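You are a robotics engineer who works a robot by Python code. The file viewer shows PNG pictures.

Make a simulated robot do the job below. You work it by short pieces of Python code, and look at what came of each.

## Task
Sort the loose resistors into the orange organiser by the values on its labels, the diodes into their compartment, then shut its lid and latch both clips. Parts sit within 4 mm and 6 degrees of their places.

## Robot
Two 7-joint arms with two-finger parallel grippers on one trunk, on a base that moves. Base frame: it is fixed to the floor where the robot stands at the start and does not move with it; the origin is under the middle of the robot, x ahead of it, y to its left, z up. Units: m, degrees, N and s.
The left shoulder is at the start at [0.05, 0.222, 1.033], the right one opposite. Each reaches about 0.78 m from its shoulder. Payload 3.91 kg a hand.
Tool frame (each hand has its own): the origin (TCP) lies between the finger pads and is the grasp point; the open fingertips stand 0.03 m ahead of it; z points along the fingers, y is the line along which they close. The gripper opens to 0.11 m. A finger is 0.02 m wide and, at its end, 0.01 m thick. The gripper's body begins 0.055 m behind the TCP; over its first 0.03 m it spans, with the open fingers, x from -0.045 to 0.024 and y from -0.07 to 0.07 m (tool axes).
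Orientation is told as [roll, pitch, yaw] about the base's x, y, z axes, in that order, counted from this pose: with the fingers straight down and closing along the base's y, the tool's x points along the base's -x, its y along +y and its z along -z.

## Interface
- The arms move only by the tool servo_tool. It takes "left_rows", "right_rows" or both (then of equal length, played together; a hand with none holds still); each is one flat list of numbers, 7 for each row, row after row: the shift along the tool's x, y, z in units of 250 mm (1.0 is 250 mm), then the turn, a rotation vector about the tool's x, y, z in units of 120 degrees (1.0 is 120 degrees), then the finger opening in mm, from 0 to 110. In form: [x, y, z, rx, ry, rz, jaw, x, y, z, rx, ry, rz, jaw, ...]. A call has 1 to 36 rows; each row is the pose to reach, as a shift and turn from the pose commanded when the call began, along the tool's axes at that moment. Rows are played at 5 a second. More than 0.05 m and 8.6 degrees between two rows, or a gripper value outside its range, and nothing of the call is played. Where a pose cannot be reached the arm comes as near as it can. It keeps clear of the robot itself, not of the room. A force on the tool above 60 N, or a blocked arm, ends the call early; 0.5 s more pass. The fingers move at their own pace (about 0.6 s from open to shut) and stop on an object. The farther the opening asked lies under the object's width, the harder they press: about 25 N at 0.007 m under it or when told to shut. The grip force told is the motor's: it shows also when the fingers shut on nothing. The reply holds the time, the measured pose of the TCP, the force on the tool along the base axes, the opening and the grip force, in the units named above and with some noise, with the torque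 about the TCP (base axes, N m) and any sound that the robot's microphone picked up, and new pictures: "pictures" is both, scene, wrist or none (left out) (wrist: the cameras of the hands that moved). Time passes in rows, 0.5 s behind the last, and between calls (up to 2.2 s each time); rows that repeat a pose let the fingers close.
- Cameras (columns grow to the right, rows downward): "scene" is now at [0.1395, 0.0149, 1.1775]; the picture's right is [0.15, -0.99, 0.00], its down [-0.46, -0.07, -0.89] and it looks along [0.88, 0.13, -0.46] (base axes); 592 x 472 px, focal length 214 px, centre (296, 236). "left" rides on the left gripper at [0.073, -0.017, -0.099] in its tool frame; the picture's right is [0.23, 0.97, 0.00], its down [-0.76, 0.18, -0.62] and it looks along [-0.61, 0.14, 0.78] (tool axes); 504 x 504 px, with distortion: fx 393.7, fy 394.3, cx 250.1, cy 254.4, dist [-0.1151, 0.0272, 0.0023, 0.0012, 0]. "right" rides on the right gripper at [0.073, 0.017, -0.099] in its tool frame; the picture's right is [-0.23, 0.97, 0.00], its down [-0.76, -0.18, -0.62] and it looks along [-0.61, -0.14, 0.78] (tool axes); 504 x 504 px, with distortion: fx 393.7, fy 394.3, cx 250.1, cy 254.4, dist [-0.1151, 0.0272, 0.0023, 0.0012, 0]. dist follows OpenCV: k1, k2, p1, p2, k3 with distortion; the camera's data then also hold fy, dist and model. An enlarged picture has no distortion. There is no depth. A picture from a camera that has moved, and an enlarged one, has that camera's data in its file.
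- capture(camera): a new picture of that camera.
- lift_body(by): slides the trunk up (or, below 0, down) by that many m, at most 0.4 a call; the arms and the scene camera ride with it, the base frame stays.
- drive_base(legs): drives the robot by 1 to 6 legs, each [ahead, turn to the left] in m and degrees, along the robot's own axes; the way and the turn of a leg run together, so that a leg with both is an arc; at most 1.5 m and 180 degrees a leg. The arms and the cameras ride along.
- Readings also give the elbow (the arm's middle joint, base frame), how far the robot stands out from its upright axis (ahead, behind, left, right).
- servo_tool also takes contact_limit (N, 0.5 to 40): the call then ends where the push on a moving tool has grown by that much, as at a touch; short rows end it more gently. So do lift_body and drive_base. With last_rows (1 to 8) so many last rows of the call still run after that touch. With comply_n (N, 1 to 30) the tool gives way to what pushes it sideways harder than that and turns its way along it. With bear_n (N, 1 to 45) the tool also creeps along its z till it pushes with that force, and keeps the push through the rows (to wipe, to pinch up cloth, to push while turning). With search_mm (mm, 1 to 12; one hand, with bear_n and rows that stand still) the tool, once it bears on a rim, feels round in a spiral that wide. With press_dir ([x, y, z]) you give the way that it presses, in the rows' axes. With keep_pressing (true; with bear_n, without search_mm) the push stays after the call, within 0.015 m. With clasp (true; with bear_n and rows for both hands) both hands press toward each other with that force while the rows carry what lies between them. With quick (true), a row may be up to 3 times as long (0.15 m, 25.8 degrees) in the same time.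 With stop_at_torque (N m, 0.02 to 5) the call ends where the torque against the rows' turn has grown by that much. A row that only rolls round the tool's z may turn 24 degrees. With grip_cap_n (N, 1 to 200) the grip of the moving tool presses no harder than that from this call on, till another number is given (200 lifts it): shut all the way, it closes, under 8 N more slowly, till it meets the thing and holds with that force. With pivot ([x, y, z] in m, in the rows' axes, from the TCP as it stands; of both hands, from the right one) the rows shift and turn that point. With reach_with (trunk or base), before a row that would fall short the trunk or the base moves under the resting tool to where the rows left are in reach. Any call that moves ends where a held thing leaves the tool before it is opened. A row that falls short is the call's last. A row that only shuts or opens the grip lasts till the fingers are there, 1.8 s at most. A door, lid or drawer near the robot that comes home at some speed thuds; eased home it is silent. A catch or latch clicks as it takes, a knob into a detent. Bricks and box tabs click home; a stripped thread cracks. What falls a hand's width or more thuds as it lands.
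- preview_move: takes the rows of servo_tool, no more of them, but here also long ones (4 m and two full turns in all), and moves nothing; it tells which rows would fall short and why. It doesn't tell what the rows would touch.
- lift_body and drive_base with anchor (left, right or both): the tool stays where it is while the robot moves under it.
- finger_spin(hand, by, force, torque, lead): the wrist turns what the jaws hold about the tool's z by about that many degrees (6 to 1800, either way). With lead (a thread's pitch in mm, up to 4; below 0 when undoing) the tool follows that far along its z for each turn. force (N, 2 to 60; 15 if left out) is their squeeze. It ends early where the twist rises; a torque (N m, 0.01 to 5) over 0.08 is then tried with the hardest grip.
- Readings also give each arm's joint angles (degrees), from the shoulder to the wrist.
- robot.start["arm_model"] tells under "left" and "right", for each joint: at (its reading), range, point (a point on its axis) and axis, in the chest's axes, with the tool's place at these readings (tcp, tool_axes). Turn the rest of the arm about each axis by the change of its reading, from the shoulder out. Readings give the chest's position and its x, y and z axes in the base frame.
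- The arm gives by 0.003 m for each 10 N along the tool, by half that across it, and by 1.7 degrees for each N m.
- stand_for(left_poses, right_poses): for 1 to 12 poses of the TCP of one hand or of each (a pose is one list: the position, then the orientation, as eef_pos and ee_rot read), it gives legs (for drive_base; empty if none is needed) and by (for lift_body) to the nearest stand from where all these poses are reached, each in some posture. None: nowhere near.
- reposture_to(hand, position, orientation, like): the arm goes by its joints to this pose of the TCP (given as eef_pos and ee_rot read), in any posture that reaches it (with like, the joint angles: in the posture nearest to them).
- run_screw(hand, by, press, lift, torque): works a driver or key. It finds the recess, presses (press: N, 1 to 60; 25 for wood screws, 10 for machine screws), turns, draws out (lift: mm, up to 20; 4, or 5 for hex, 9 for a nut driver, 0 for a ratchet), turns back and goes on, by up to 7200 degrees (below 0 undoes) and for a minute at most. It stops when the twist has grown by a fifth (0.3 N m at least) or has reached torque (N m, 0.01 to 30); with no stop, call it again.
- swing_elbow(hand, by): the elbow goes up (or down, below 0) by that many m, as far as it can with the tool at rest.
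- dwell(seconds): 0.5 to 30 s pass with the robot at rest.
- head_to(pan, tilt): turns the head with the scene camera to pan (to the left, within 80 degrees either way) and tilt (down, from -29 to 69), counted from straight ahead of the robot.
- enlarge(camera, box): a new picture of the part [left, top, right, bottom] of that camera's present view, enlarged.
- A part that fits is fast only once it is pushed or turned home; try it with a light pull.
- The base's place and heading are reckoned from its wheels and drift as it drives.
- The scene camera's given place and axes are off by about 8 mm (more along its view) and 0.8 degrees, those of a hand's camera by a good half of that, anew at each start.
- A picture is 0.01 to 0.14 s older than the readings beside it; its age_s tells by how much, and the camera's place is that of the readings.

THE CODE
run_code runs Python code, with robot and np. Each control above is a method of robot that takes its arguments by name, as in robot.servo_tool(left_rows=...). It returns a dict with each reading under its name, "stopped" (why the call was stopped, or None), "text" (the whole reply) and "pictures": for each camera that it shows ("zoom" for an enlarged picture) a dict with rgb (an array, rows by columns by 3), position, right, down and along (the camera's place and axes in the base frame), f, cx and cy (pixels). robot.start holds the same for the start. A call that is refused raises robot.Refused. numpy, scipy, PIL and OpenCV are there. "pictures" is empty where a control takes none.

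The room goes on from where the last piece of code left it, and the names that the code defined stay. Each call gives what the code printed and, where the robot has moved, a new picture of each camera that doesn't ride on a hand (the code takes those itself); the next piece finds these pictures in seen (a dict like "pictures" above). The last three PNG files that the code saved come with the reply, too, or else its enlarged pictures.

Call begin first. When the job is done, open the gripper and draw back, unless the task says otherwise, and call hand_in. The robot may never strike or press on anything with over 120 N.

Request:
begin()

```text
The code runs in /workdir/runs/start0.
time: 0.0
left_eef_pos: [0.379, 0.137, 1.1216]
left_ee_rot: [0.0, -0.2, 0.0]
left_force: [-0.8, 0.6, -0.3]
left_torque: [0.0, 0.02, -0.02]
left_finger_gap: 0.1099
left_gripper_force: 0.0
left_joint angles: [123.8, 32.9, -80.8, 90.7, -58.7, 115.2, -112.6]
left_elbow: [0.2643, 0.3683, 1.179]
right_eef_pos: [0.3094, -0.1424, 1.1137]
right_ee_rot: [0.0, -0.1, 0.0]
right_force: [0.2, 0.7, -0.2]
right_torque: [-0.01, -0.01, 0.02]
right_finger_gap: 0.11
right_gripper_force: 0.0
right_joint angles: [122.5, 38.4, -73.0, 106.3, -51.6, 115.2, -99.3]
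right_elbow: [0.2538, -0.3909, 1.1696]
trunk travel left (down, up): [-0.275, 0.207]
robot x, y, heading: [-0.001, -0.0024, 0.2]
stands out: [0.424, 0.293, 0.433, 0.458]
chest position: [0.0002, -0.0007, 1.033]
chest axes: [[1.0, 0.0, 0.0], [0.0, 1.0, 0.0], [0.0, 0.0, 1.0]]
head pan, tilt: [8.5, 27.4]
at 0 s; pictures: scene
```

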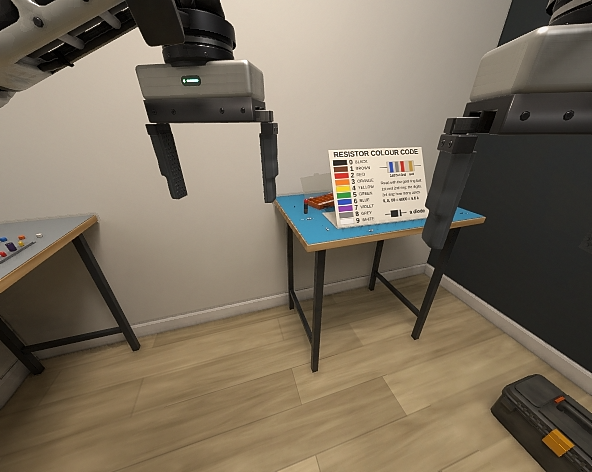

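```python
import pprint
s=robot.start
for k,v in s.items():
    if k not in('pictures','text'): print(k, v)
print({k:{a:b for a,b in v.items() if a!='rgb'} for k,v in s['pictures'].items()})
r=robot.enlarge(camera='scene',box=[260,130,500,270])
```

```text
stopped None
time 0.0
left_eef_pos [0.379, 0.137, 1.1216]
left_ee_rot [0.0, -0.2, 0.0]
left_force [-0.8, 0.6, -0.3]
left_torque [0.0, 0.02, -0.02]
left_finger_gap 0.1099
left_gripper_force 0.0
left_joint angles [123.8, 32.9, -80.8, 90.7, -58.7, 115.2, -112.6]
left_elbow [0.2643, 0.3683, 1.179]
right_eef_pos [0.3094, -0.1424, 1.1137]
right_ee_rot [0.0, -0.1, 0.0]
right_force [0.2, 0.7, -0.2]
right_torque [-0.01, -0.01, 0.02]
right_finger_gap 0.11
right_gripper_force 0.0
right_joint angles [122.5, 38.4, -73.0, 106.3, -51.6, 115.2, -99.3]
right_elbow [0.2538, -0.3909, 1.1696]
trunk travel left (down, up) [-0.275, 0.207]
robot x, y, heading [-0.001, -0.0024, 0.2]
stands out [0.424, 0.293, 0.433, 0.458]
chest position [0.0002, -0.0007, 1.033]
chest axes [[1.0, 0.0, 0.0], [0.0, 1.0, 0.0], [0.0, 0.0, 1.0]]
head pan, tilt [8.5, 27.4]
arm_model {'left': {'at': [123.76, 32.87, -80.78, 90.65, -58.66, 115.16, -112.63], 'range': [[-66.0, 170.0], [-23.0, 147.0], [-147.0, 147.0], [2.0, 144.0], [-164.0, 164.0], [-115.0, 115.0], [-172.0, 172.0]], 'point': [[0.05, 0.1578, 0.0], [0.05, 0.2222, 0.0], [0.1123, 0.2707, 0.0417], [0.2649, 0.3672, 0.1475], [0.3111, 0.3009, 0.1962], [0.3793, 0.1373, 0.2795], [0.3794, 0.1373, 0.2245]], 'axis': [[0.0, -1.0, 0.0], [-0.5557, 0.0, 0.8314], [-0.6983, -0.5427, -0.4667], [0.6208, -0.1346, -0.7723], [-0.3484, 0.8351, -0.4256], [0.9227, 0.3855, 0.0011], [-0.0012, 0.0, 1.0]], 'slides': [False, False, False, False, False, False, False], 'tcp': [0.3795, 0.1373, 0.0895], 'tool_axes': [[-1.0, -0.0008, -0.0012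], [-0.0008, 1.0, 0.0], [0.0012, 0.0, -1.0]]}, 'right': {'at': [122.45, 38.41, -73.0, 106.25, -51.62, 115.16, -99.26], 'range': [[-66.0, 170.0], [-23.0, 147.0], [-147.0, 147.0], [2.0, 144.0], [-164.0, 164.0], [-115.0, 115.0], [-172.0, 172.0]], 'point': [[0.05, -0.1578, 0.0], [0.05, -0.2222, 0.0], [0.109, -0.2777, 0.0375], [0.2537, -0.3921, 0.1365], [0.2817, -0.3175, 0.1869], [0.3102, -0.1426, 0.2701], [0.3102, -0.1426, 0.2151]], 'axis': [[0.0, -1.0, 0.0], [0.5366, 0.0, -0.8438], [0.6612, -0.6212, 0.4205], [-0.6664, -0.2291, 0.7095], [0.1456, 0.8933, 0.4252], [-0.987, 0.1608, 0.0], [0.0, 0.0, -1.0]], 'slides': [False, False, False, False, False, False, False], 'tcp': [0.3102, -0.1426, 0.0801], 'tool_axes': [[-1.0, -0.0001, 0.0], [-0.0001, 1.0, 0.0], [0.0, 0.0, -1.0]]}}
{'scene': {'position': array([0.1395, 0.0149, 1.1775]), 'right': array([ 0.1485, -0.9889,  0.    ]), 'down': array([-0.4552, -0.0683, -0.8878]), 'along': array([ 0.8779,  0.1318, -0.4603]), 'f': 213.9, 'cx': 296.0, 'cy': 236.0, 'age_s': 0.03}, 'right': {'position': array([ 0.2362, -0.126 ,  1.2119]), 'right': array([0.2284, 0.9736, 0.0013]), 'down': array([ 0.761 , -0.1794,  0.6235]), 'along': array([ 0.6072, -0.1414, -0.7818]), 'f': 393.7, 'cx': 250.1, 'cy': 254.4, 'fy': 394.3, 'dist': array([-0.1151,  0.0272,  0.0023,  0.0012,  0.    ]), 'model': 'radial', 'age_s': 0.027}, 'left': {'position': array([0.3071, 0.12  , 1.2209]), 'right': array([-0.2294,  0.9734,  0.0012]), 'down': array([0.7609, 0.1787, 0.6237]), 'along': array([ 0.6069,  0.1441, -0.7816]), 'f': 393.7, 'cx': 250.1, 'cy': 254.4, 'fy': 394.3, 'dist': array([-0.1151,  0.0272,  0.0023,  0.0012,  0.    ]), 'model': 'radial', 'age_s': 0.03}}
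at 0 s; pictures: 002_zoom.png
```

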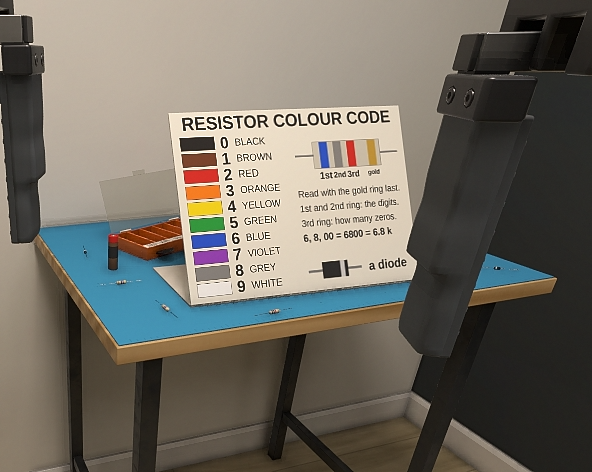

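```python
from PIL import Image
import cv2
def save(p,name):
    Image.fromarray(np.asarray(p['rgb']).astype(np.uint8)).save(name)
shots={}
for i,(pan,tilt) in enumerate([(60,30),(-55,30),(-15,35)]):
    r=robot.head_to(pan=pan,tilt=tilt)
    shots[i]=r['pictures']['scene']
    if i<2: save(shots[i],f'h{i}.png')
print(r['text'])
```

```text
time: 5.4
left_eef_pos: [0.379, 0.137, 1.1216]
left_ee_rot: [0.0, -0.2, 0.0]
left_force: [0.0, -0.2, 1.0]
left_torque: [-0.03, 0.02, 0.03]
left_finger_gap: 0.1099
left_gripper_force: 0.1
left_joint angles: [123.8, 32.9, -80.8, 90.6, -58.7, 115.2, -112.6]
left_elbow: [0.2643, 0.3683, 1.179]
right_eef_pos: [0.3094, -0.1424, 1.1138]
right_ee_rot: [0.0, -0.1, 0.0]
right_force: [-0.1, 0.3, -0.1]
right_torque: [-0.01, -0.01, 0.0]
right_finger_gap: 0.11
right_gripper_force: 0.1
right_joint angles: [122.5, 38.4, -73.0, 106.3, -51.6, 115.2, -99.3]
right_elbow: [0.2538, -0.3909, 1.1696]
trunk travel left (down, up): [-0.275, 0.207]
robot x, y, heading: [-0.001, -0.0024, 0.2]
stands out: [0.424, 0.293, 0.433, 0.458]
chest position: [0.0002, -0.0007, 1.033]
chest axes: [[1.0, 0.0, 0.0], [0.0, 1.0, 0.0], [0.0, 0.0, 1.0]]
head pan, tilt: [-14.9, 35.0]
at 5 s; pictures: scene, h0.png, h1.png
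```

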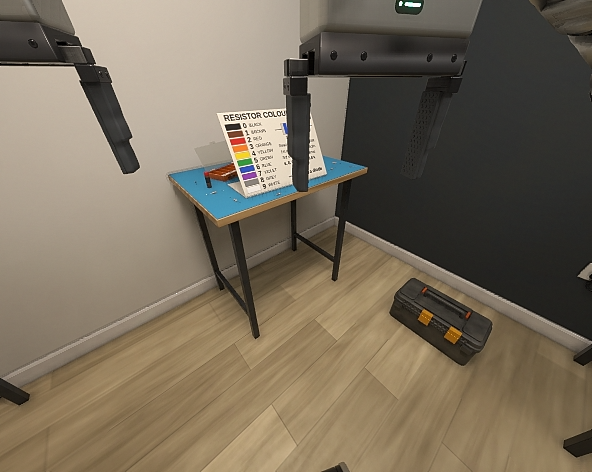

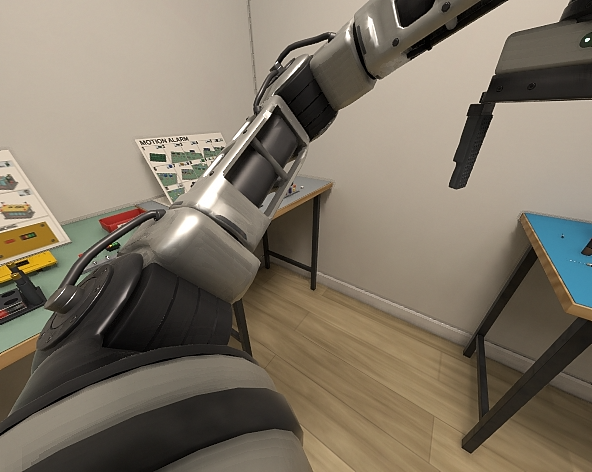

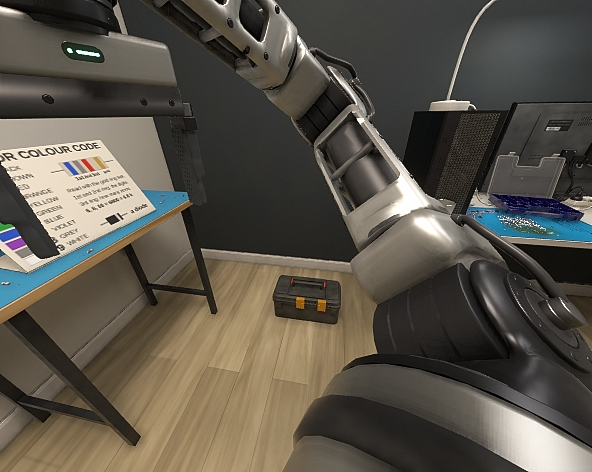

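```python
def ray(p,u,v):
    if 'dist' in p and p.get('dist') is not None:
        K=np.array([[p['f'],0,p['cx']],[0,p.get('fy',p['f']),p['cy']],[0,0,1]])
        x,y=cv2.undistortPointsIter(np.array([[[u,v]]],float),K,np.array(p['dist'],float),None,None,(3,50,1e-9))[0,0]
    else:
        x=(u-p['cx'])/p['f']; y=(v-p['cy'])/p.get('fy',p['f'])
    d=np.array(p['along'])+x*np.array(p['right'])+y*np.array(p['down'])
    return np.array(p['position'],float),d/np.linalg.norm(d)
def hit(p,u,v,z):
    o,d=ray(p,u,v); return o+d*(z-o[2])/d[2]
def tri(obs):
    A=np.zeros((3,3));b=np.zeros(3);R=[]
    for p,u,v in obs:
        o,d=ray(p,u,v);M=np.eye(3)-np.outer(d,d);A+=M;b+=M@o;R.append((o,M))
    x=np.linalg.solve(A,b)
    return x,[float(np.linalg.norm(M@(x-o))) for o,M in R]
def proj(p,X):
    d=np.array(X,float)-np.array(p['position'])
    x=d@p['right']/(d@p['along']);y=d@p['down']/(d@p['along'])
    if 'dist' in p and p.get('dist') is not None:
        k1,k2,p1,p2,k3=p['dist'];r2=x*x+y*y;s=1+k1*r2+k2*r2*r2+k3*r2**3
        x,y=x*s+2*p1*x*y+p2*(r2+2*x*x),y*s+p1*(r2+2*y*y)+2*p2*x*y
    return np.array([p['cx']+p['f']*x,p['cy']+p.get('fy',p['f'])*y])
np.set_printoptions(precision=4,suppress=True,linewidth=150)
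p=shots[2]
for n,uv in dict(legFL=(256,337),legFR=(335,280),legBL=(219,290),legBR=(295,250),tb1=(390,316),tb2=(465,365),wall1=(0,405),wall2=(336,228),w3=(592,360)).items(): print(n,hit(p,*uv,0))
for z in (0.7,0.75,0.8,0.85):
    print(z,[hit(p,*uv,z)[:2] for uv in [(217,221),(367,167),(168,174)]])
p0=robot.start['pictures']['scene']
print(hit(p0,315,372,0),hit(p0,415,339,0),hit(p0,292,309,0),hit(p0,371,290,0))
```

```text
legFL [0.8352 0.0228 0.    ]
legFR [ 1.1242 -0.5852  0.    ]
legBL [1.2454 0.235  0.    ]
legBR [ 1.5398 -0.3906  0.    ]
tb1 [ 0.7578 -0.7934  0.    ]
tb2 [ 0.4111 -0.991   0.    ]
wall1 [0.8115 1.1607 0.    ]
wall2 [ 1.7747 -0.8777  0.    ]
w3 [ 0.2607 -1.6498  0.    ]
0.7 [array([0.9674, 0.0972]), array([ 1.4652, -0.8967]), array([1.6653, 0.4243])]
0.75 [array([0.8776, 0.0841]), array([ 1.3218, -0.8028]), array([1.5004, 0.376 ])]
0.8 [array([0.7878, 0.0709]), array([ 1.1784, -0.7089]), array([1.3354, 0.3276])]
0.85 [array([0.698 , 0.0578]), array([ 1.035 , -0.6151]), array([1.1705, 0.2792])]
[ 0.8308  0.0155 -0.    ] [ 1.1227 -0.5836  0.    ] [1.2499 0.2108 0.    ] [ 1.5417 -0.3845  0.    ]
at 5 s; pictures: none, as the robot has not moved
```

```python
r=robot.lift_body(by=0.2)
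r=robot.drive_base(legs=[[0,35],[0.5,0],[0,-45]])
print(r['text'])
r=robot.head_to(pan=0,tilt=40)
```

```text
time: 15.3
left_eef_pos: [0.7971, 0.3494, 1.323]
left_ee_rot: [0.1, -0.1, -10.5]
left_force: [-0.7, -0.2, 0.1]
left_torque: [0.01, 0.02, 0.0]
left_finger_gap: 0.1099
left_gripper_force: 0.0
left_joint angles: [123.9, 32.6, -80.5, 90.1, -58.6, 115.6, -112.7]
left_elbow: [0.7262, 0.5951, 1.3772]
right_eef_pos: [0.6778, 0.0861, 1.3129]
right_ee_rot: [-0.1, 0.0, -10.5]
right_force: [-0.6, -0.2, 0.4]
right_torque: [0.0, 0.0, -0.02]
right_finger_gap: 0.11
right_gripper_force: 0.1
right_joint angles: [122.6, 38.2, -72.8, 105.8, -51.5, 115.5, -99.3]
right_elbow: [0.5746, -0.1473, 1.3642]
trunk travel left (down, up): [-0.472, 0.01]
robot x, y, heading: [0.3982, 0.2837, -10.7]
stands out: [0.424, 0.293, 0.432, 0.458]
chest position: [0.3987, 0.2847, 1.2306]
chest axes: [[0.983, -0.1834, 0.0], [0.1834, 0.983, 0.0001], [0.0, -0.0001, 1.0]]
head pan, tilt: [-14.9, 35.0]
at 16 s; pictures: scene
```

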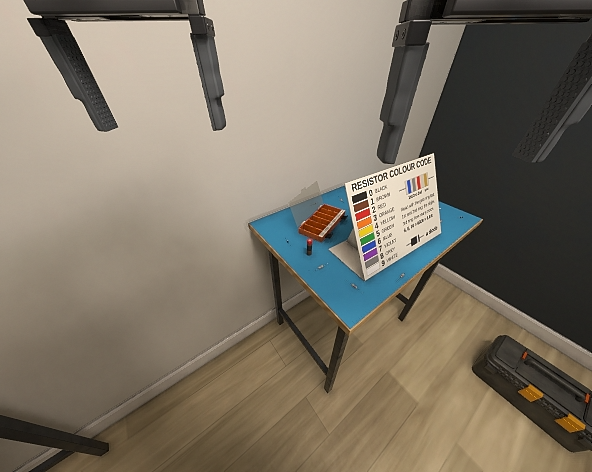

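```python
pA=seen['scene']
r=robot.enlarge(camera='scene',box=[240,150,490,345]); zA=r['pictures']['zoom']
r=robot.enlarge(camera='scene',box=[270,175,380,265]); zB=r['pictures']['zoom']
print({a:b for a,b in zB.items() if a!='rgb'})
for n,o in dict(FL=[(shots[2],217,221),(pA,349,328)],FR=[(shots[2],367,167),(pA,483,219)],BL=[(shots[2],168,174),(pA,248,224)],cardTL=[(shots[2],217,112),(pA,345,182)],cardTR=[(p0,420,148),(pA,434,153)],cardBL=[(shots[2],245,197),(pA,365,279)]).items(): print(n,tri(o))
```

```text
{'position': array([0.5294, 0.2601, 1.3533]), 'right': array([-0.1825, -0.9832,  0.    ]), 'down': array([-0.6313,  0.1172, -0.7666]), 'along': array([ 0.7537, -0.1399, -0.6421]), 'f': 1121.7, 'cx': 143.9, 'cy': 319.9, 'age_s': 0.036}
FL (array([0.7768, 0.0707, 0.8051]), [0.0015845654784169424, 0.0015845654784168925])
FR (array([ 1.1249, -0.6731,  0.8174]), [0.00150375191441398, 0.00150375191441422])
BL (array([1.2893, 0.3213, 0.81  ]), [0.007670556636964274, 0.007670556636964391])
cardTL (array([1.0493, 0.0228, 1.088 ]), [0.002918808206782736, 0.002918808206782505])
cardTR (array([ 1.2034, -0.3671,  1.0896]), [3.0572711744630814e-05, 3.057271174417767e-05])
cardBL (array([ 0.9104, -0.0308,  0.8194]), [0.00021662166653347158, 0.00021662166653352308])
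at 16 s; pictures: 011_zoom.png, 012_zoom.png
```

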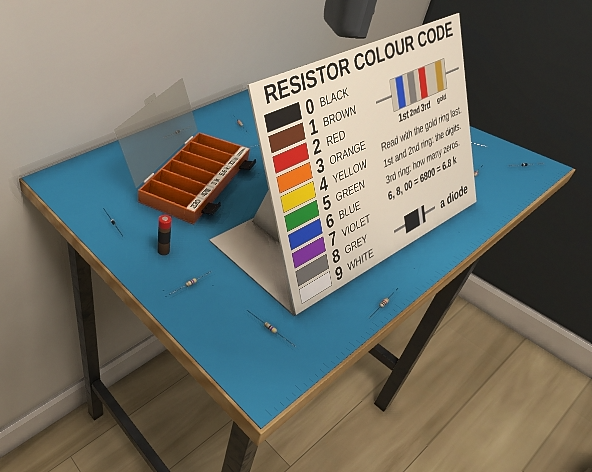

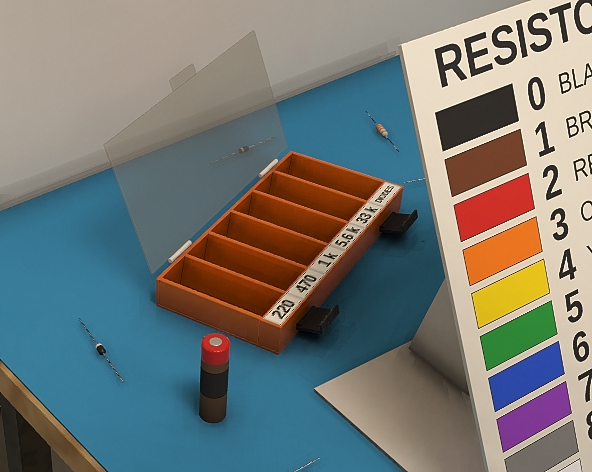

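```python
r=robot.capture(camera='right'); save(r['pictures']['right'],'r.png')
r=robot.capture(camera='left'); save(r['pictures']['left'],'l.png')
r=robot.head_to(pan=0,tilt=69)
print(r['pictures']['scene']['position'])
```

```text
[0.4966 0.2662 1.314 ]
at 18 s; pictures: scene, r.png, l.png
```

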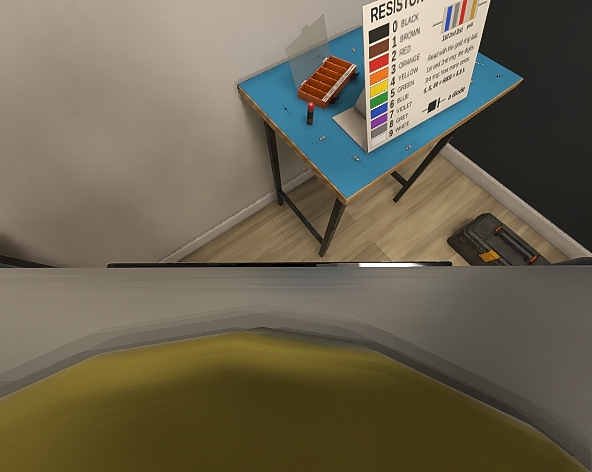

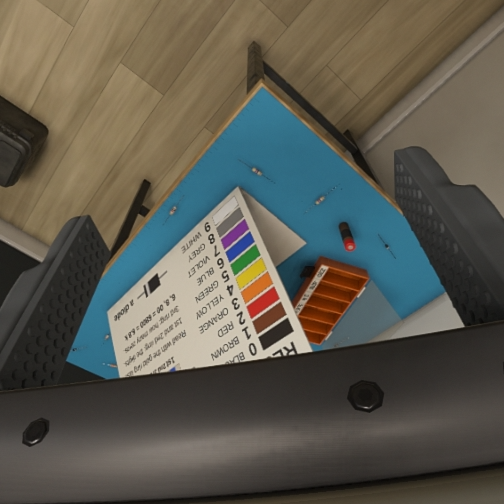

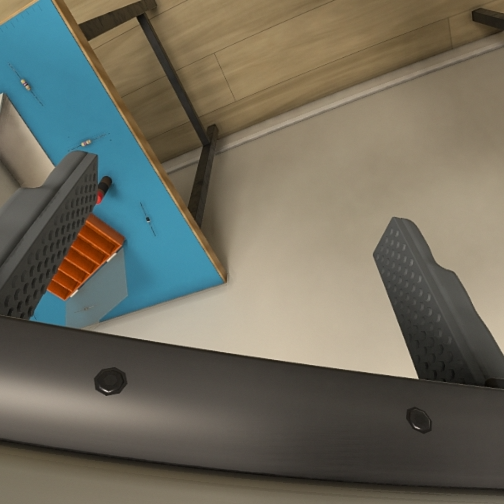

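```python
from scipy.spatial.transform import Rotation as Rot
R0=np.diag([-1.,1,-1])
def rpy2R(a): return Rot.from_euler('xyz',a,degrees=True).as_matrix()@R0
def R2rpy(R): return Rot.from_matrix(R@R0).as_euler('xyz',degrees=True)
TO=np.array([0.777,0.071]); TH=25.5
def toT(X):
    X=np.array(X,float);c,s=np.cos(np.radians(TH)),np.sin(np.radians(TH));d=X[:2]-TO
    return np.r_[c*d[0]+s*d[1],-s*d[0]+c*d[1],X[2:]]
def frT(X):
    X=np.array(X,float);c,s=np.cos(np.radians(TH)),np.sin(np.radians(TH))
    return np.r_[TO[0]+c*X[0]-s*X[1],TO[1]+s*X[0]+c*X[1],X[2:]]
r=robot.head_to(pan=10,tilt=45); pB=r['pictures']['scene']
im=Image.fromarray(pB['rgb']).resize((1184,944),Image.LANCZOS); im.save('a.png')
for uv in [(248,224),(349,328),(483,219)]: print(toT(hit(pA,*uv,0.81)))
for uv in [(110,443),(275,325),(280,324),(328,392),(402,320),(470,375),(560,335),(440,275)]: print(uv,toT(hit(pA,*uv,0.0)))
```

```text
[0.5663 0.0139 0.81  ]
[-0.0018  0.004   0.81  ]
[-0.0044 -0.8332  0.81  ]
(110, 443) [0.4728 0.8816 0.    ]
(275, 325) [ 0.508  -0.0244  0.    ]
(280, 324) [ 0.4945 -0.0547  0.    ]
(328, 392) [ 0.0307 -0.0567  0.    ]
(402, 320) [ 0.0369 -0.7319  0.    ]
(470, 375) [-0.3744 -0.7474 -0.    ]
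(560, 335) [-0.6118 -1.4526  0.    ]
(440, 275) [ 0.0821 -1.3262  0.    ]
at 19 s; pictures: scene, a.png
```

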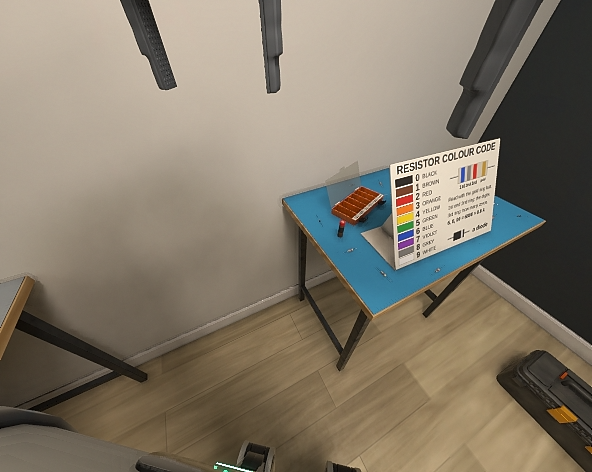

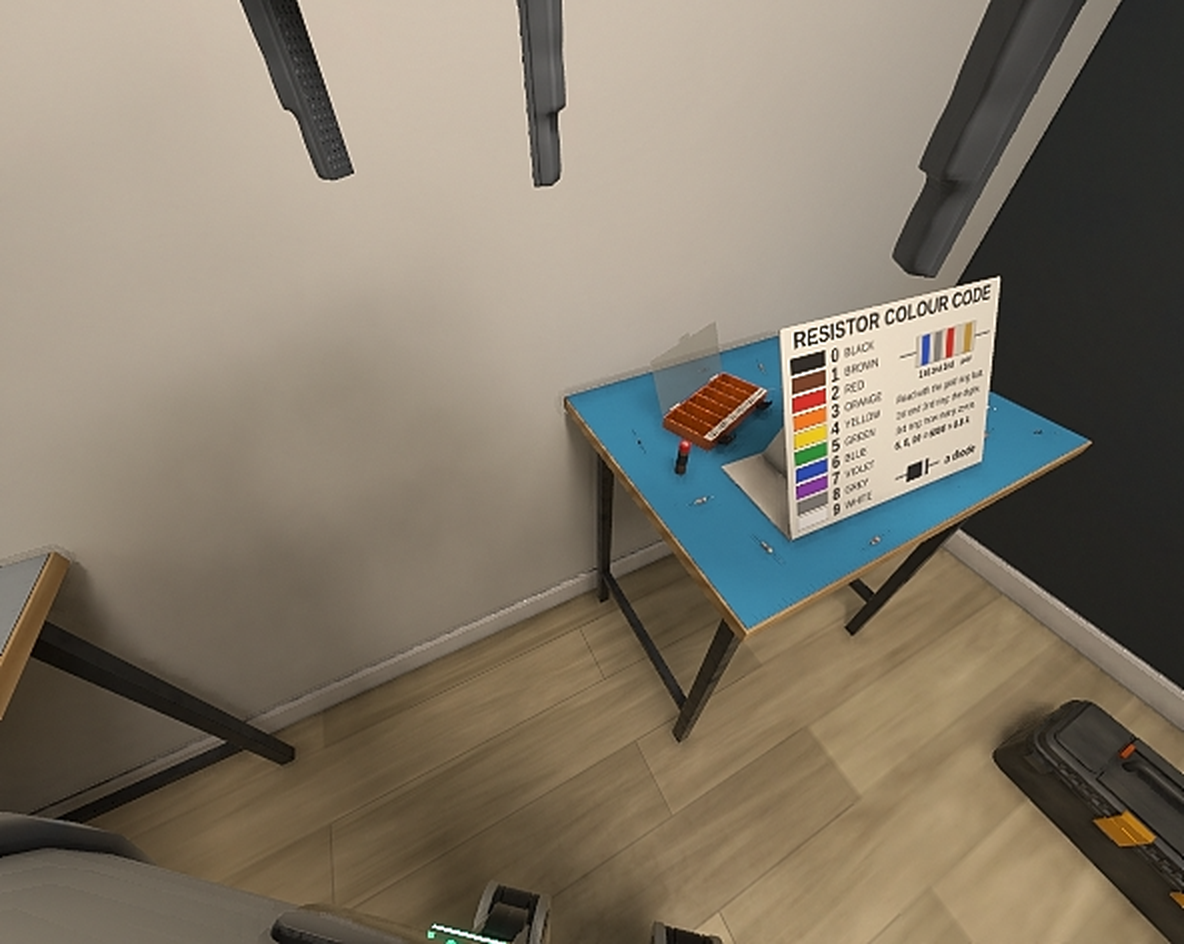

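```python
for uv in [(300,702),(590,588),(660,560),(287,760),(603,602),(680,742),(852,634),(995,765),(1150,940),(945,550),(1184,745)]: print(uv,toT(hit(pB,uv[0]/2,uv[1]/2,0.0)))
print(toT(hit(pB,35,279,0.81)),toT(hit(pB,0,350,0.81)))
c=np.array([0.3982,0.2837]); h=np.radians(-10.7)
for z in (0.1,0.2,0.3):
  for uv in [(520,885),(690,925),(470,928)]:
    d=hit(pB,uv[0]/2,uv[1]/2,z)[:2]-c; print(z,uv,np.array([d@[np.cos(h),np.sin(h)],d@[-np.sin(h),np.cos(h)]]))
r=robot.head_to(pan=0,tilt=55); pC=r['pictures']['scene']
```

```text
(300, 702) [ 0.5961  0.8735 -0.    ]
(590, 588) [ 0.5567 -0.0397  0.    ]
(660, 560) [ 0.5463 -0.3215  0.    ]
(287, 760) [0.454  0.9055 0.    ]
(603, 602) [ 0.4894 -0.0562  0.    ]
(680, 742) [ 0.0289 -0.0558  0.    ]
(852, 634) [ 0.0365 -0.726   0.    ]
(995, 765) [-0.3809 -0.7721  0.    ]
(1150, 940) [-0.7145 -0.744   0.    ]
(945, 550) [ 0.1121 -1.3072  0.    ]
(1184, 745) [-0.5792 -1.28    0.    ]
[0.5197 0.8265 0.81  ] [0.309  0.8347 0.81  ]
0.1 (520, 885) [0.1218 0.1686]
0.1 (690, 925) [ 0.1258 -0.1829]
0.1 (470, 928) [0.0449 0.2487]
0.2 (520, 885) [0.1223 0.1564]
0.2 (690, 925) [ 0.126  -0.1669]
0.2 (470, 928) [0.0516 0.23  ]
0.3 (520, 885) [0.1227 0.1441]
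0.3 (690, 925) [ 0.1261 -0.1509]
0.3 (470, 928) [0.0582 0.2113]
at 20 s; pictures: scene
```

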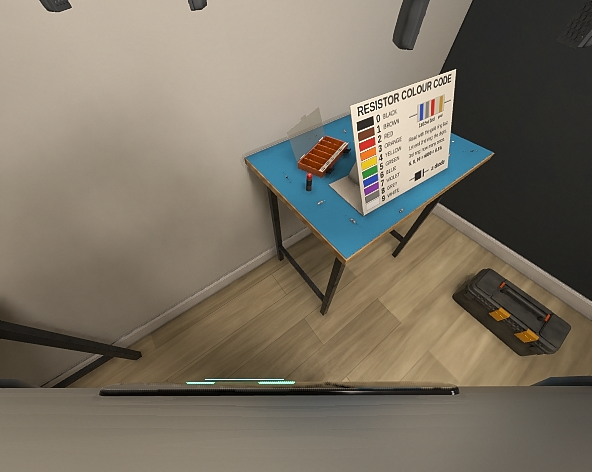

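```python
S=dict(r)
def upd(r):
    global S
    if 'left_eef_pos' in r: S=dict(r)
    return r
def pose(h): return np.array(S[h+'_eef_pos'],float),rpy2R(S[h+'_ee_rot'])
JAW={'left':110,'right':110}
def mkrows(h,wps,step=0.04,astep=7.5):
    # wps: list of (pos,R,jaw)
    p0,Rs=pose(h); rows=[]; pa,Ra=p0,Rs
    for pb,Rb,j in wps:
        pb=pa if pb is None else np.array(pb,float); Rb=Ra if Rb is None else Rb
        if j is not None: JAW[h]=j
        rv=Rot.from_matrix(Ra.T@Rb).as_rotvec()
        n=max(1,int(np.ceil(np.linalg.norm(pb-pa)/step)),int(np.ceil(np.degrees(np.linalg.norm(rv))/astep)))
        for i in range(1,n+1):
            t=i/n; p=pa+(pb-pa)*t; R=Ra@Rot.from_rotvec(rv*t).as_matrix()
            rows.append(list(Rs.T@(p-p0)/0.25)+list(np.degrees(Rot.from_matrix(Rs.T@R).as_rotvec())/120)+[JAW[h]])
        pa,Ra=pb,Rb
    return rows
def flat(rows): return [float(x) for r in rows for x in r]
def brief(h,r=None):
    r=r or S
    print(h,'T',toT(r[h+'_eef_pos']),'rot',r[h+'_ee_rot'],'F',r[h+'_force'],'gap',r[h+'_finger_gap'],'gf',r[h+'_gripper_force'],'elb',toT(r[h+'_elbow']),'stop',r.get('stopped'))
    for l in r['text'].split('\n'):
        if any(w in l.lower() for w in('sound','click','thud','short','heard')): print('   !!',l)
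def mv(h,pos=None,R=None,jaw=None,step=0.04,astep=7.5,hold=0,quiet=False,wps=None,**kw):
    rows=mkrows(h,wps or [(pos,R,jaw)],step,astep); rows+= [rows[-1]]*hold
    assert len(rows)<=36,len(rows)
    r=upd(robot.servo_tool(**{h+'_rows':flat(rows)},**kw))
    if not quiet or r['stopped']: brief(h,r)
    return r
def pv(h,wps,step=0.04,astep=7.5):
    j=JAW[h]; rows=mkrows(h,wps,step,astep); JAW[h]=j
    r=robot.preview_move(**{h+'_rows':flat(rows)}); return r['text']
def base():
    x,y,hd=S['robot x, y, heading']; return np.r_[toT([x,y]),hd-TH]
def RT(yaw,pitch=0,roll=0): return rpy2R([roll,pitch,yaw+TH])
print(base())
r=upd(robot.drive_base(legs=[[0,36+25],[0.30,0],[0,-25-85]]))
print(base()); print(r['text'])
```

```text
[ -0.2503   0.3551 -36.2   ]
[  0.0253   0.4932 -88.4   ]
time: 29.5
left_eef_pos: [0.8792, 0.2513, 1.3226]
left_ee_rot: [-0.1, -0.1, -62.7]
left_force: [-0.4, -0.4, -0.2]
left_torque: [0.02, -0.01, -0.02]
left_finger_gap: 0.1099
left_gripper_force: 0.1
left_joint angles: [123.8, 32.5, -80.4, 90.0, -58.7, 115.7, -112.7]
left_elbow: [1.0303, 0.4571, 1.3774]
right_eef_pos: [0.6005, 0.1851, 1.3123]
right_ee_rot: [0.0, 0.0, -62.6]
right_force: [0.3, 0.4, 0.2]
right_torque: [0.02, 0.0, 0.0]
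right_finger_gap: 0.11
right_gripper_force: 0.1
right_joint angles: [122.5, 38.3, -72.7, 105.9, -51.5, 115.5, -99.2]
right_elbow: [0.3535, 0.1199, 1.3643]
trunk travel left (down, up): [-0.472, 0.01]
robot x, y, heading: [0.5875, 0.527, -62.9]
stands out: [0.425, 0.293, 0.432, 0.458]
chest position: [0.5843, 0.5243, 1.2306]
chest axes: [[0.4585, -0.8887, 0.0], [0.8887, 0.4585, 0.0001], [0.0, 0.0, 1.0]]
head pan, tilt: [0.0, 55.0]
at 30 s; pictures: scene
```

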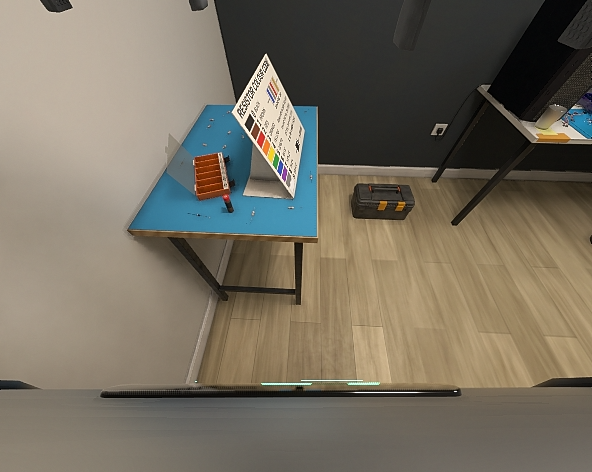

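```python
r=upd(robot.drive_base(legs=[[0.22,0]]))
print(base(),r['stopped'])
r=upd(robot.head_to(pan=15,tilt=50)); pD=r['pictures']['scene']
print(proj(pD,frT([0,0,.81])),proj(pD,frT([0.57,0,.81])),proj(pD,frT([0.57,-0.83,.81])),proj(pD,frT([0,-0.83,.81])))
```

```text
[  0.0282   0.2701 -88.4   ] None
[337.3024 342.3517] [131.6607 278.6407] [253.6928 140.0605] [366.6605 156.715 ]
at 33 s; pictures: scene
```

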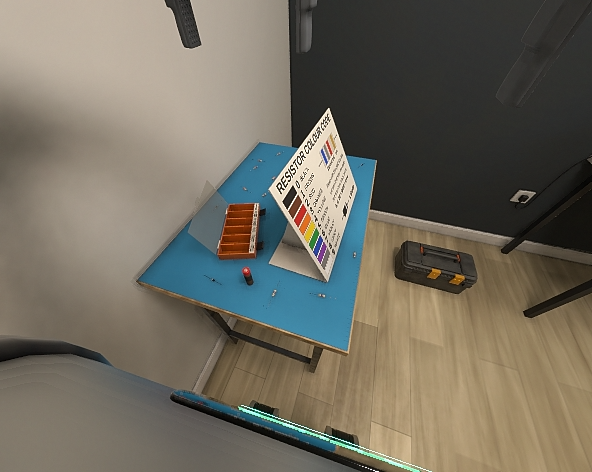

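```python
def zoom(cam,box):
    return robot.enlarge(camera=cam,box=[int(round(b)) for b in box])['pictures']['zoom']
z1=zoom('scene',[205,130,315,218])
z2=zoom('scene',[170,180,300,300])
z3=zoom('scene',[250,140,400,320])
```

```text
at 33 s; pictures: 026_zoom.png, 027_zoom.png, 028_zoom.png
```

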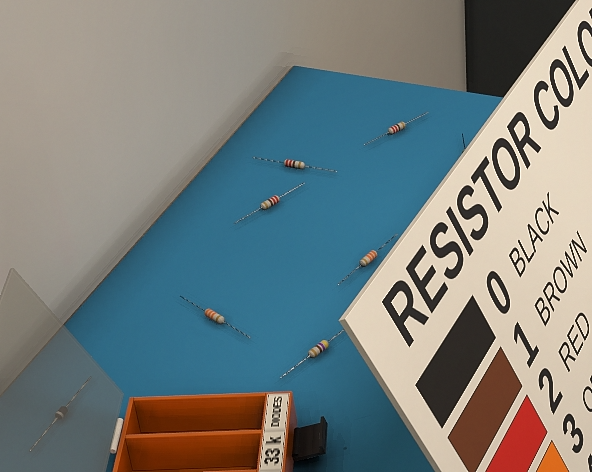

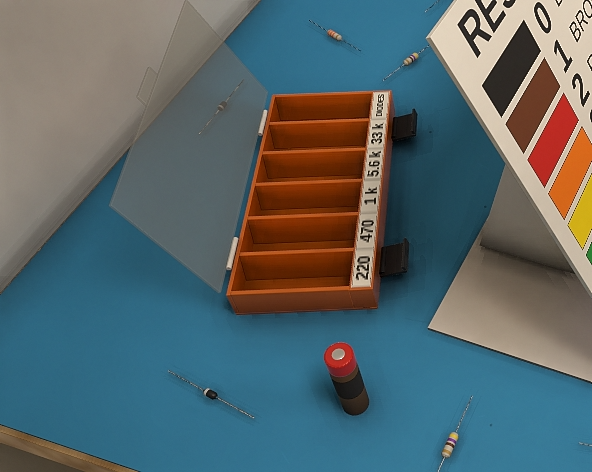

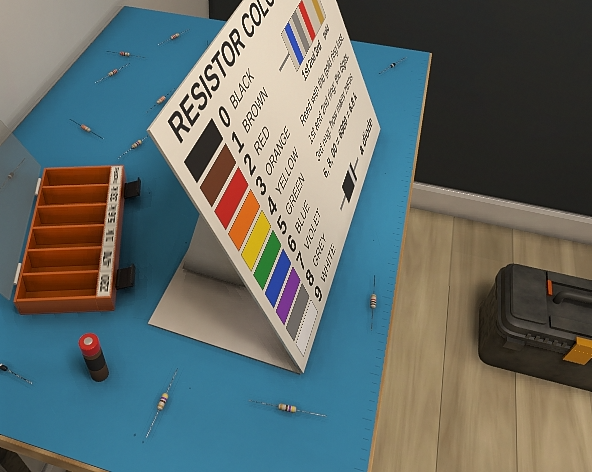

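```python
ZT=0.81
print('corners',[toT(hit(pD,*uv,ZT)) for uv in [(348,353),(137,281),(260,143),(377,160)]])
for n,(p,u,v) in dict(a=(z1,397,128),b=(z1,295,164),c=(z1,270,203),d=(z1,368,259),e=(z1,215,317),f=(z1,319,348),g=(z1,61,413),h=(z1,463,140),d1=(z2,210,394),bat=(z2,356,406),r1=(z3,163,402),r2=(z3,288,407),r3=(z3,374,301),d2=(z3,391,66),cardbase=(z3,149,322),cardBL=(z3,303,373),cardBR=(z3,380,130),boxb1=(z2,234,312),boxb2=(z2,376,307)).items():
    print(n,toT(hit(p,u,v,ZT+0.003)))
for n,o in dict(boxNearHinge=[(z2,227,295),(zB,155,277)],boxNearFront=[(z2,378,290),(zB,281,326)],boxFarFront=[(z2,391,91),(zB,403,186)],boxFarH=[(z2,272,95),(zB,292,152)],lidN=[(z2,109,205),(zB,104,146)],lidF=[(z2,188,0),(zB,254,31)],bat=[(z2,339,354),(zB,215,342)],cardTL=[(z3,148,130),(zA,249,85)],cardTR=[(pD,330,108),(zA,459,13)]).items():
    x,e=tri(o);print(n,toT(x),np.round(e,4))
```

```text
corners [array([-0.0262,  0.0148,  0.81  ]), array([0.5505, 0.0017, 0.81  ]), array([ 0.5269, -0.8104,  0.81  ]), array([-0.0476, -0.8144,  0.81  ])]
a [ 0.3987 -0.7329  0.813 ]
b [ 0.4619 -0.6534  0.813 ]
c [ 0.4587 -0.5933  0.813 ]
d [ 0.3558 -0.544   0.813 ]
e [ 0.438  -0.4455  0.813 ]
f [ 0.3521 -0.4342  0.813 ]
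g [ 0.4929 -0.3219  0.813 ]
h [ 0.3373 -0.7303  0.813 ]
d1 [ 0.3506 -0.0584  0.813 ]
bat [ 0.2497 -0.0787  0.813 ]
r1 [ 0.1776 -0.0697  0.813 ]
r2 [ 0.0571 -0.0998  0.813 ]
r3 [-0.0099 -0.2525  0.813 ]
d2 [ 0.0178 -0.7455  0.813 ]
cardbase [ 0.2249 -0.1537  0.813 ]
cardBL [ 0.05   -0.1407  0.813 ]
cardBR [ 0.017  -0.5668  0.813 ]
boxb1 [ 0.3688 -0.1238  0.813 ]
boxb2 [ 0.2692 -0.1579  0.813 ]
boxNearHinge [ 0.3379 -0.0893  0.8874] [0.0069 0.0069]
boxNearFront [ 0.2397 -0.1138  0.8995] [0.006 0.006]
boxFarFront [ 0.2971 -0.2783  0.9113] [0.0054 0.0054]
boxFarH [ 0.3878 -0.2555  0.9031] [0.0066 0.0066]
lidN [ 0.3836 -0.0812  0.9704] [0.0071 0.0071]
lidF [ 0.406  -0.2254  1.0049] [0.0077 0.0077]
bat [ 0.2358 -0.0559  0.9177] [0.0053 0.0053]
cardTL [ 0.1784 -0.1082  1.1161] [0.0032 0.0032]
cardTR [ 0.1385 -0.4332  1.1343] [0.0007 0.0007]
at 33 s; pictures: none, as the robot has not moved
```

```python
def retable(dx,dy,dth):
    global TO,TH
    TO=frT([dx,dy]); TH=TH+dth
retable(-0.026,0.012,-1.4)
print(base()); brief('left'); brief('right')
def cap(h,name=None):
    p=robot.capture(camera=h)['pictures'][h]
    if name: save(p,name)
    return p
print(pv('left',[(frT([0.38,-0.02,1.2]),RT(-90),None)]))
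mv('left',frT([0.38,-0.02,1.2]),RT(-90))
L1=cap('left','l1.png')
print(S['left_joint angles'],S['stands out'])
```

```text
[  0.0479   0.2589 -87.    ]
left T [ 0.2064 -0.1143  1.3219] rot [0.1, -0.1, -63.0] F [-0.3, 0.2, 0.0] gap 0.1099 gf 0.1 elb [0.4274 0.0115 1.3776] stop None
right T [-0.0776 -0.0592  1.3129] rot [0.0, -0.1, -62.9] F [0.1, -0.1, 0.0] gap 0.11 gf 0.1 elb [-0.3282 -0.0195  1.3657] stop None
every row is in reach
left T [ 0.2929 -0.0583  1.2514] rot [0.1, 0.0, -65.4] F [-0.2, -0.4, 0.8] gap 0.1099 gf 0.1 elb [0.5188 0.096  1.3479] stop stopped in row 5 (left hand): the arm was blocked; the commanded pose is now the measured one
[132.6, 56.6, -96.6, 115.0, -55.9, 106.1, -120.5] [0.373, 0.293, 0.523, 0.457]
at 35 s; hardest press of base, trunk or arm so far: 37 N; pictures: scene, l1.png
```

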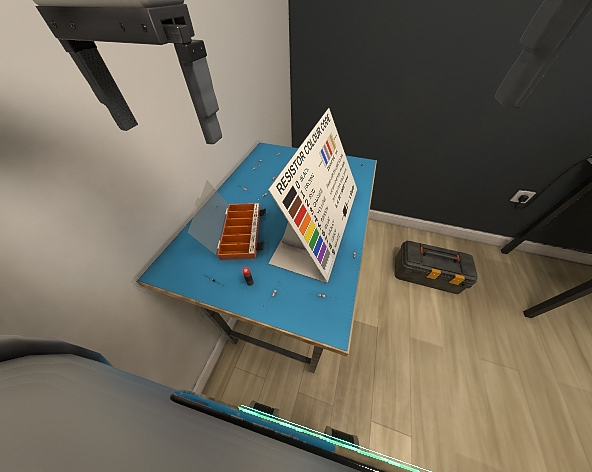

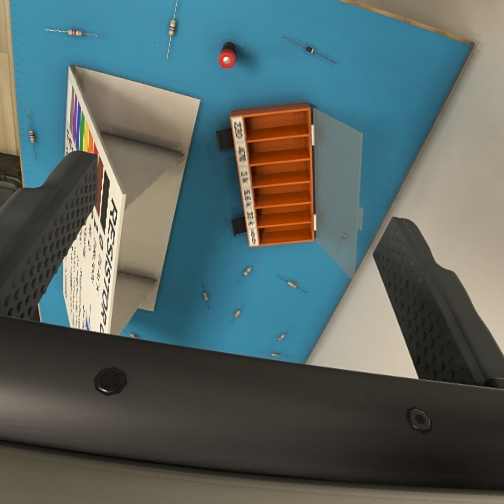

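```python
mv('left',frT([0.20,-0.115,1.31]),RT(-87),step=0.025)
print(S['left_joint angles'],S['stands out'])
AM=robot.start['arm_model']
def fk(h,q,chest=None):
    m=AM[h]; R=np.eye(3); t=np.zeros(3); pts=[]
    for i in range(7):
        a=np.array(m['axis'][i]);a=a/np.linalg.norm(a);p=np.array(m['point'][i])
        pts.append(R@p+t)
        Ri=Rot.from_rotvec(a*np.radians(q[i]-m['at'][i])).as_matrix()
        t=R@(p-Ri@p)+t; R=R@Ri
    tcp=R@np.array(m['tcp'])+t; Rt=R@np.array(m['tool_axes']).T
    pts=np.array(pts)
    if chest is not None:
        c,A=chest; return c+A@tcp,A@Rt,c+pts@A.T
    return tcp,Rt,pts
def chest(): return np.array(S['chest position']),np.array(S['chest axes']).T
print(S['chest axes'])
for h in('left','right'):
    t,R,P=fk(h,S[h+'_joint angles'],chest()); print(t,S[h+'_eef_pos'],R2rpy(R),S[h+'_ee_rot'],P[3],S[h+'_elbow'])
```

```text
left T [ 0.1999 -0.115   1.309 ] rot [0.0, 0.3, -62.9] F [0.4, -0.1, -0.2] gap 0.1099 gf 0.2 elb [0.428  0.035  1.4064] stop None
[132.5, 33.1, -94.6, 92.3, -52.6, 106.6, -116.5] [0.425, 0.293, 0.431, 0.457]
[[0.455, -0.8905, 0.0], [0.8905, 0.455, -0.0001], [0.0, 0.0001, 1.0]]
[0.9765 0.0471 1.3093] [0.9778, 0.0473, 1.309] [ -0.1351   0.2678 -62.8401] [0.0, 0.3, -62.9] [1.1256 0.2757 1.4054] [1.1248, 0.2774, 1.4064]
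[ 0.7014 -0.016   1.3129] [0.7022, -0.0148, 1.3132] [ -0.0699  -0.0195 -62.9118] [0.0, -0.1, -62.9] [ 0.4545 -0.0797  1.368 ] [0.4582, -0.0785, 1.3694]
at 36 s; hardest press of base, trunk or arm so far: 37 N; pictures: scene
```

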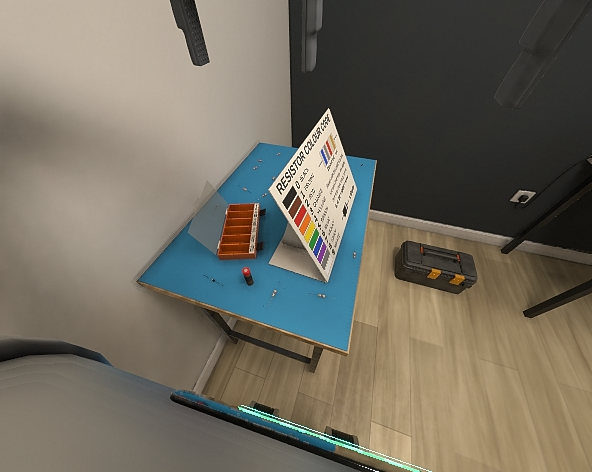

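```python
p,R=pose('right'); hd=S['robot x, y, heading'][2]
print(pv('right',[(p,rpy2R([0,0,hd+150]),None)])); print(pv('right',[(p,rpy2R([0,0,hd-150]),None)]))
from scipy.optimize import least_squares
def ik(h,pos,R,q0,ch=None,w=0.002,elb=None):
    ch=ch or chest(); rg=np.array(AM[h]['range'])
    def f(q):
        t,Rt,P=fk(h,q,ch)
        e=[(t-pos)*10,Rot.from_matrix(Rt@R.T).as_rotvec()*2,w*np.radians(q-q0)]
        if elb is not None: e.append((P[3]-elb)*0.1)
        return np.concatenate(e)
    s=least_squares(f,np.clip(q0,rg[:,0]+.1,rg[:,1]-.1),bounds=(rg[:,0],rg[:,1]),x_scale=50)
    t,Rt,P=fk(h,s.x,ch)
    return s.x,np.linalg.norm(t-pos),np.degrees(np.linalg.norm(Rot.from_matrix(Rt@R.T).as_rotvec())),P
q=np.array(S['right_joint angles'])
for d in (30,-30): print(d,ik('right',p,rpy2R([0,0,hd+d]),q)[:3])
```

```text
right hand would fall short: row 11, 12, 13, 14, 15, 16, 17, 18, 19, 20, 21 (row 11: joint 6, 7 at its end (1 is at the shoulder); short by 0.001 m and 5.0 degrees; another posture of the arm reaches the last pose; with reach_with the robot looks for a place from which the rows are in reach)
every row is in reach
30 (array([ 123.1459,   38.162 ,  -73.3946,  105.9922,  -51.1489,  115.    , -129.2316]), np.float64(1.076911377682057e-07), np.float64(3.5121394052190005e-05))
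-30 (array([127.5126,  39.0047, -78.8804, 105.9921, -49.5399, 112.2106, -71.7547]), np.float64(6.708242808746887e-08), np.float64(2.772204009714159e-05))
at 36 s; hardest press of base, trunk or arm so far: 37 N; pictures: scene
```

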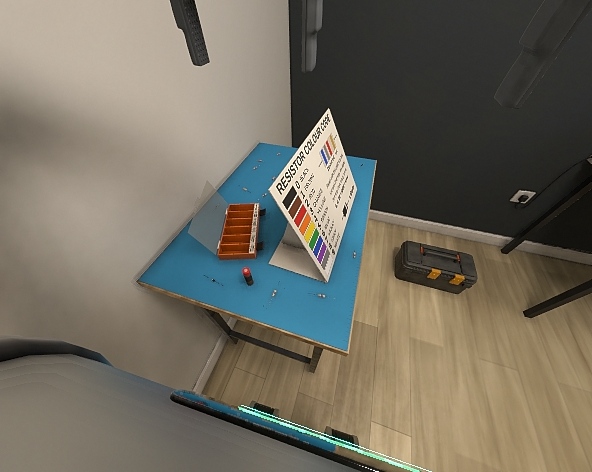

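```python
p,R=pose('right')
mv('right',p+np.array([0,0,-0.08]),rpy2R([0,0,hd-100]))
mv('right',None,rpy2R([0,0,hd-195]))
print(S['right_joint angles'])
Rb=cap('right','r.png')
```

```text
right T [-0.0766 -0.0597  1.2327] rot [-0.3, -0.1, -163.0] F [-0.5, -0.4, 0.6] gap 0.11 gf 0.1 elb [-0.3533  0.0318  1.4001] stop None
right T [-0.0769 -0.0598  1.2327] rot [0.0, 0.2, 102.1] F [-0.2, 0.7, -0.2] gap 0.11 gf 0.1 elb [-0.343   0.0581  1.4312] stop None
[149.4, 39.9, -116.3, 118.7, -44.9, 85.3, 81.1]
at 43 s; hardest press of base, trunk or arm so far: 37 N; pictures: scene, r.png
```

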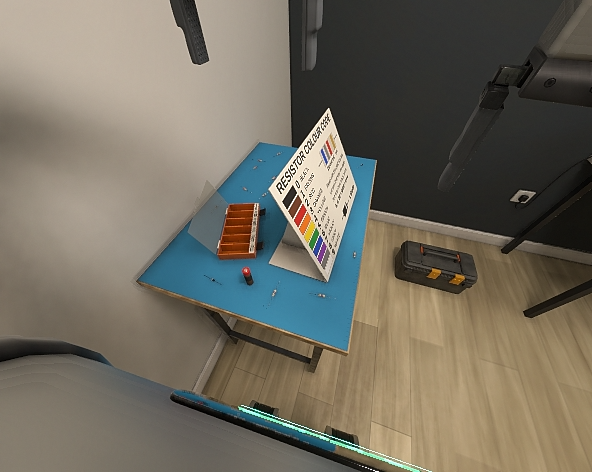

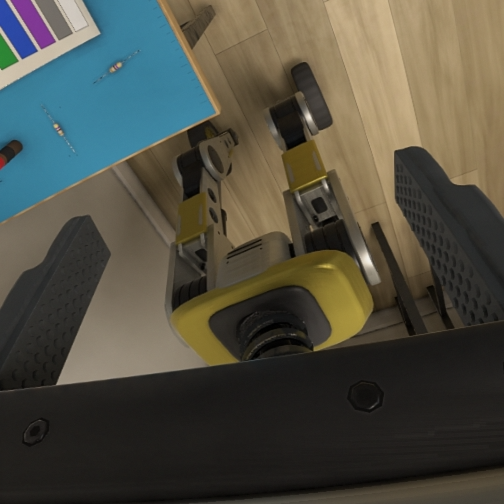

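```python
def toB(X):
    x,y,h=S['robot x, y, heading'];h=np.radians(h);d=np.array(X[:2])-[x,y]
    return np.r_[d@[np.cos(h),np.sin(h)],d@[-np.sin(h),np.cos(h)],X[2:]]
p,R=pose('right')
mv('right',frT([-0.2,-0.08,1.2]),rpy2R([0,0,hd-215]))
Rb2=cap('right','r.png')
for z in (0.7,0.8,0.9):
    print(z,[toB(hit(Rb,*uv,z)) for uv in [(172,312),(260,272),(355,255),(375,290),(245,238)]])
print(toB(hit(Rb,300,63,0.1)),toB(hit(Rb,328,110,0.1)))
print(toT(hit(Rb,220,110,0.81)))
```

```text
right T [-0.1985 -0.0803  1.2   ] rot [0.2, -0.2, 82.4] F [-0.4, -0.3, 0.2] gap 0.11 gf 0.1 elb [-0.4267  0.0927  1.3504] stop None
0.7 [array([-0.1288,  0.3001,  0.7   ]), array([-0.1152,  0.0628,  0.7   ]), array([-0.166 , -0.1314,  0.7   ]), array([-0.2827, -0.1394,  0.7   ]), array([-0.0222,  0.0485,  0.7   ])]
0.8 [array([-0.0488,  0.2248,  0.8   ]), array([-0.0373,  0.025 ,  0.8   ]), array([-0.0801, -0.1385,  0.8   ]), array([-0.1783, -0.1453,  0.8   ]), array([0.041, 0.013, 0.8  ])]
0.9 [array([0.0312, 0.1494, 0.9   ]), array([ 0.0405, -0.0128,  0.9   ]), array([ 0.0058, -0.1456,  0.9   ]), array([-0.074 , -0.1511,  0.9   ]), array([ 0.1041, -0.0226,  0.9   ])]
[ 0.0843 -0.1847  0.1   ] [-0.0856 -0.2052  0.1   ]
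[-0.0003  0.0082  0.81  ]
at 44 s; hardest press of base, trunk or arm so far: 37 N; pictures: scene, r.png
```

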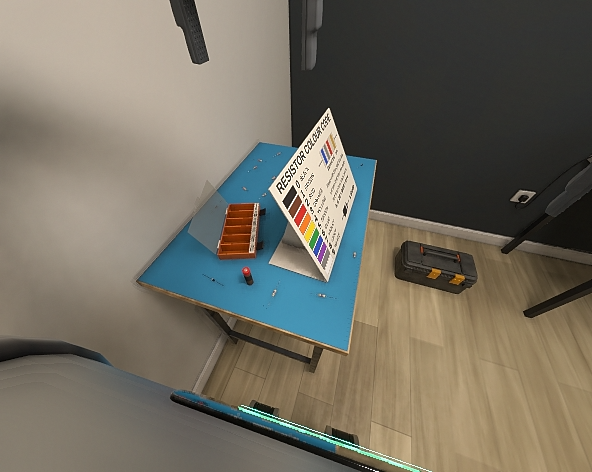

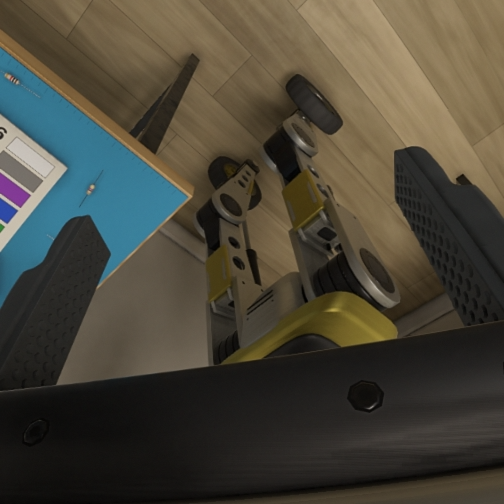

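```python
for n,o in dict(kneeR=[(Rb,290,105),(Rb2,285,135)],kneeL=[(Rb,192,158),(Rb2,215,205)],hipRouter=[(Rb,378,280),(Rb2,398,298)],vent=[(Rb,250,245),(Rb2,262,298)],wheelR=[(Rb,312,92),(Rb2,314,102)],pelvR=[(Rb,345,255),(Rb2,345,296)],corner=[(Rb,220,110),(Rb2,194,191)]).items():
    x,e=tri(o);print(n,toB(x),toT(x),np.round(e,4))
```

```text
kneeR [ 0.0928 -0.1259  0.4515] [-0.073   0.1596  0.4515] [0.0029 0.0029]
kneeL [0.0603 0.1681 0.3621] [0.219  0.2074 0.3621] [0.001 0.001]
hipRouter [-0.0787 -0.1602  0.8769] [-0.1162  0.3291  0.8769] [0.0004 0.0004]
vent [ 0.0647 -0.0088  0.8597] [0.0425 0.1938 0.8597] [0.0008 0.0008]
wheelR [-0.0054 -0.1827  0.1293] [-0.1348  0.2547  0.1293] [0.0037 0.0037]
pelvR [ 0.0394 -0.1363  0.9328] [-0.0861  0.2123  0.9328] [0.0005 0.0005]
corner [ 0.2457 -0.0596  0.8021] [0.0013 0.0104 0.8021] [0.0002 0.0002]
at 44 s; hardest press of base, trunk or arm so far: 37 N; pictures: none, as the robot has not moved
```

```python
def shoulder(h):
    c,A=chest(); return toT(c+A@np.array([0.05,0.222 if h=='left' else -0.222,0]))
def goto(x,y,hd,back=False):
    b=base(); d=np.array([x,y])-b[:2]; L=np.linalg.norm(d); a=np.degrees(np.arctan2(d[1],d[0]))
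    if back: a+=180; L=-L
    w=lambda t:(t+180)%360-180
    legs=[[0,w(a-b[2])],[L,0],[0,w(hd-a)]]
    legs=[[float(u),float(v)] for u,v in legs if abs(u)>0.003 or abs(v)>0.5]
    r=upd(robot.drive_base(legs=legs)); print('base',base(),r['stopped'],'shL',shoulder('left'),'shR',shoulder('right')); return r
r=upd(robot.drive_base(legs=[[-0.1,0]])); print(base(),r['stopped'])
r=goto(-0.02,0.22,-100)
r=upd(robot.head_to(pan=35,tilt=50))
brief('left'); print(S['left_joint angles'])
```

```text
[  0.048    0.3545 -87.2   ] None
base [  -0.0128    0.2517 -118.    ] stopped in leg 2: the robot was blocked (the scanner: something stands in the base's way); the commanded pose is now the measured one shL [0.1603 0.0994 1.23  ] shR [-0.232   0.3075  1.23  ]
left T [-0.0734 -0.148   1.3096] rot [0.1, 0.0, -93.7] F [0.6, 1.0, -0.3] gap 0.1099 gf 0.1 elb [ 0.1993 -0.1384  1.4043] stop None
[132.7, 33.1, -94.5, 92.4, -52.8, 106.8, -116.5]
at 54 s; hardest press of base, trunk or arm so far: 37 N; pictures: scene
```

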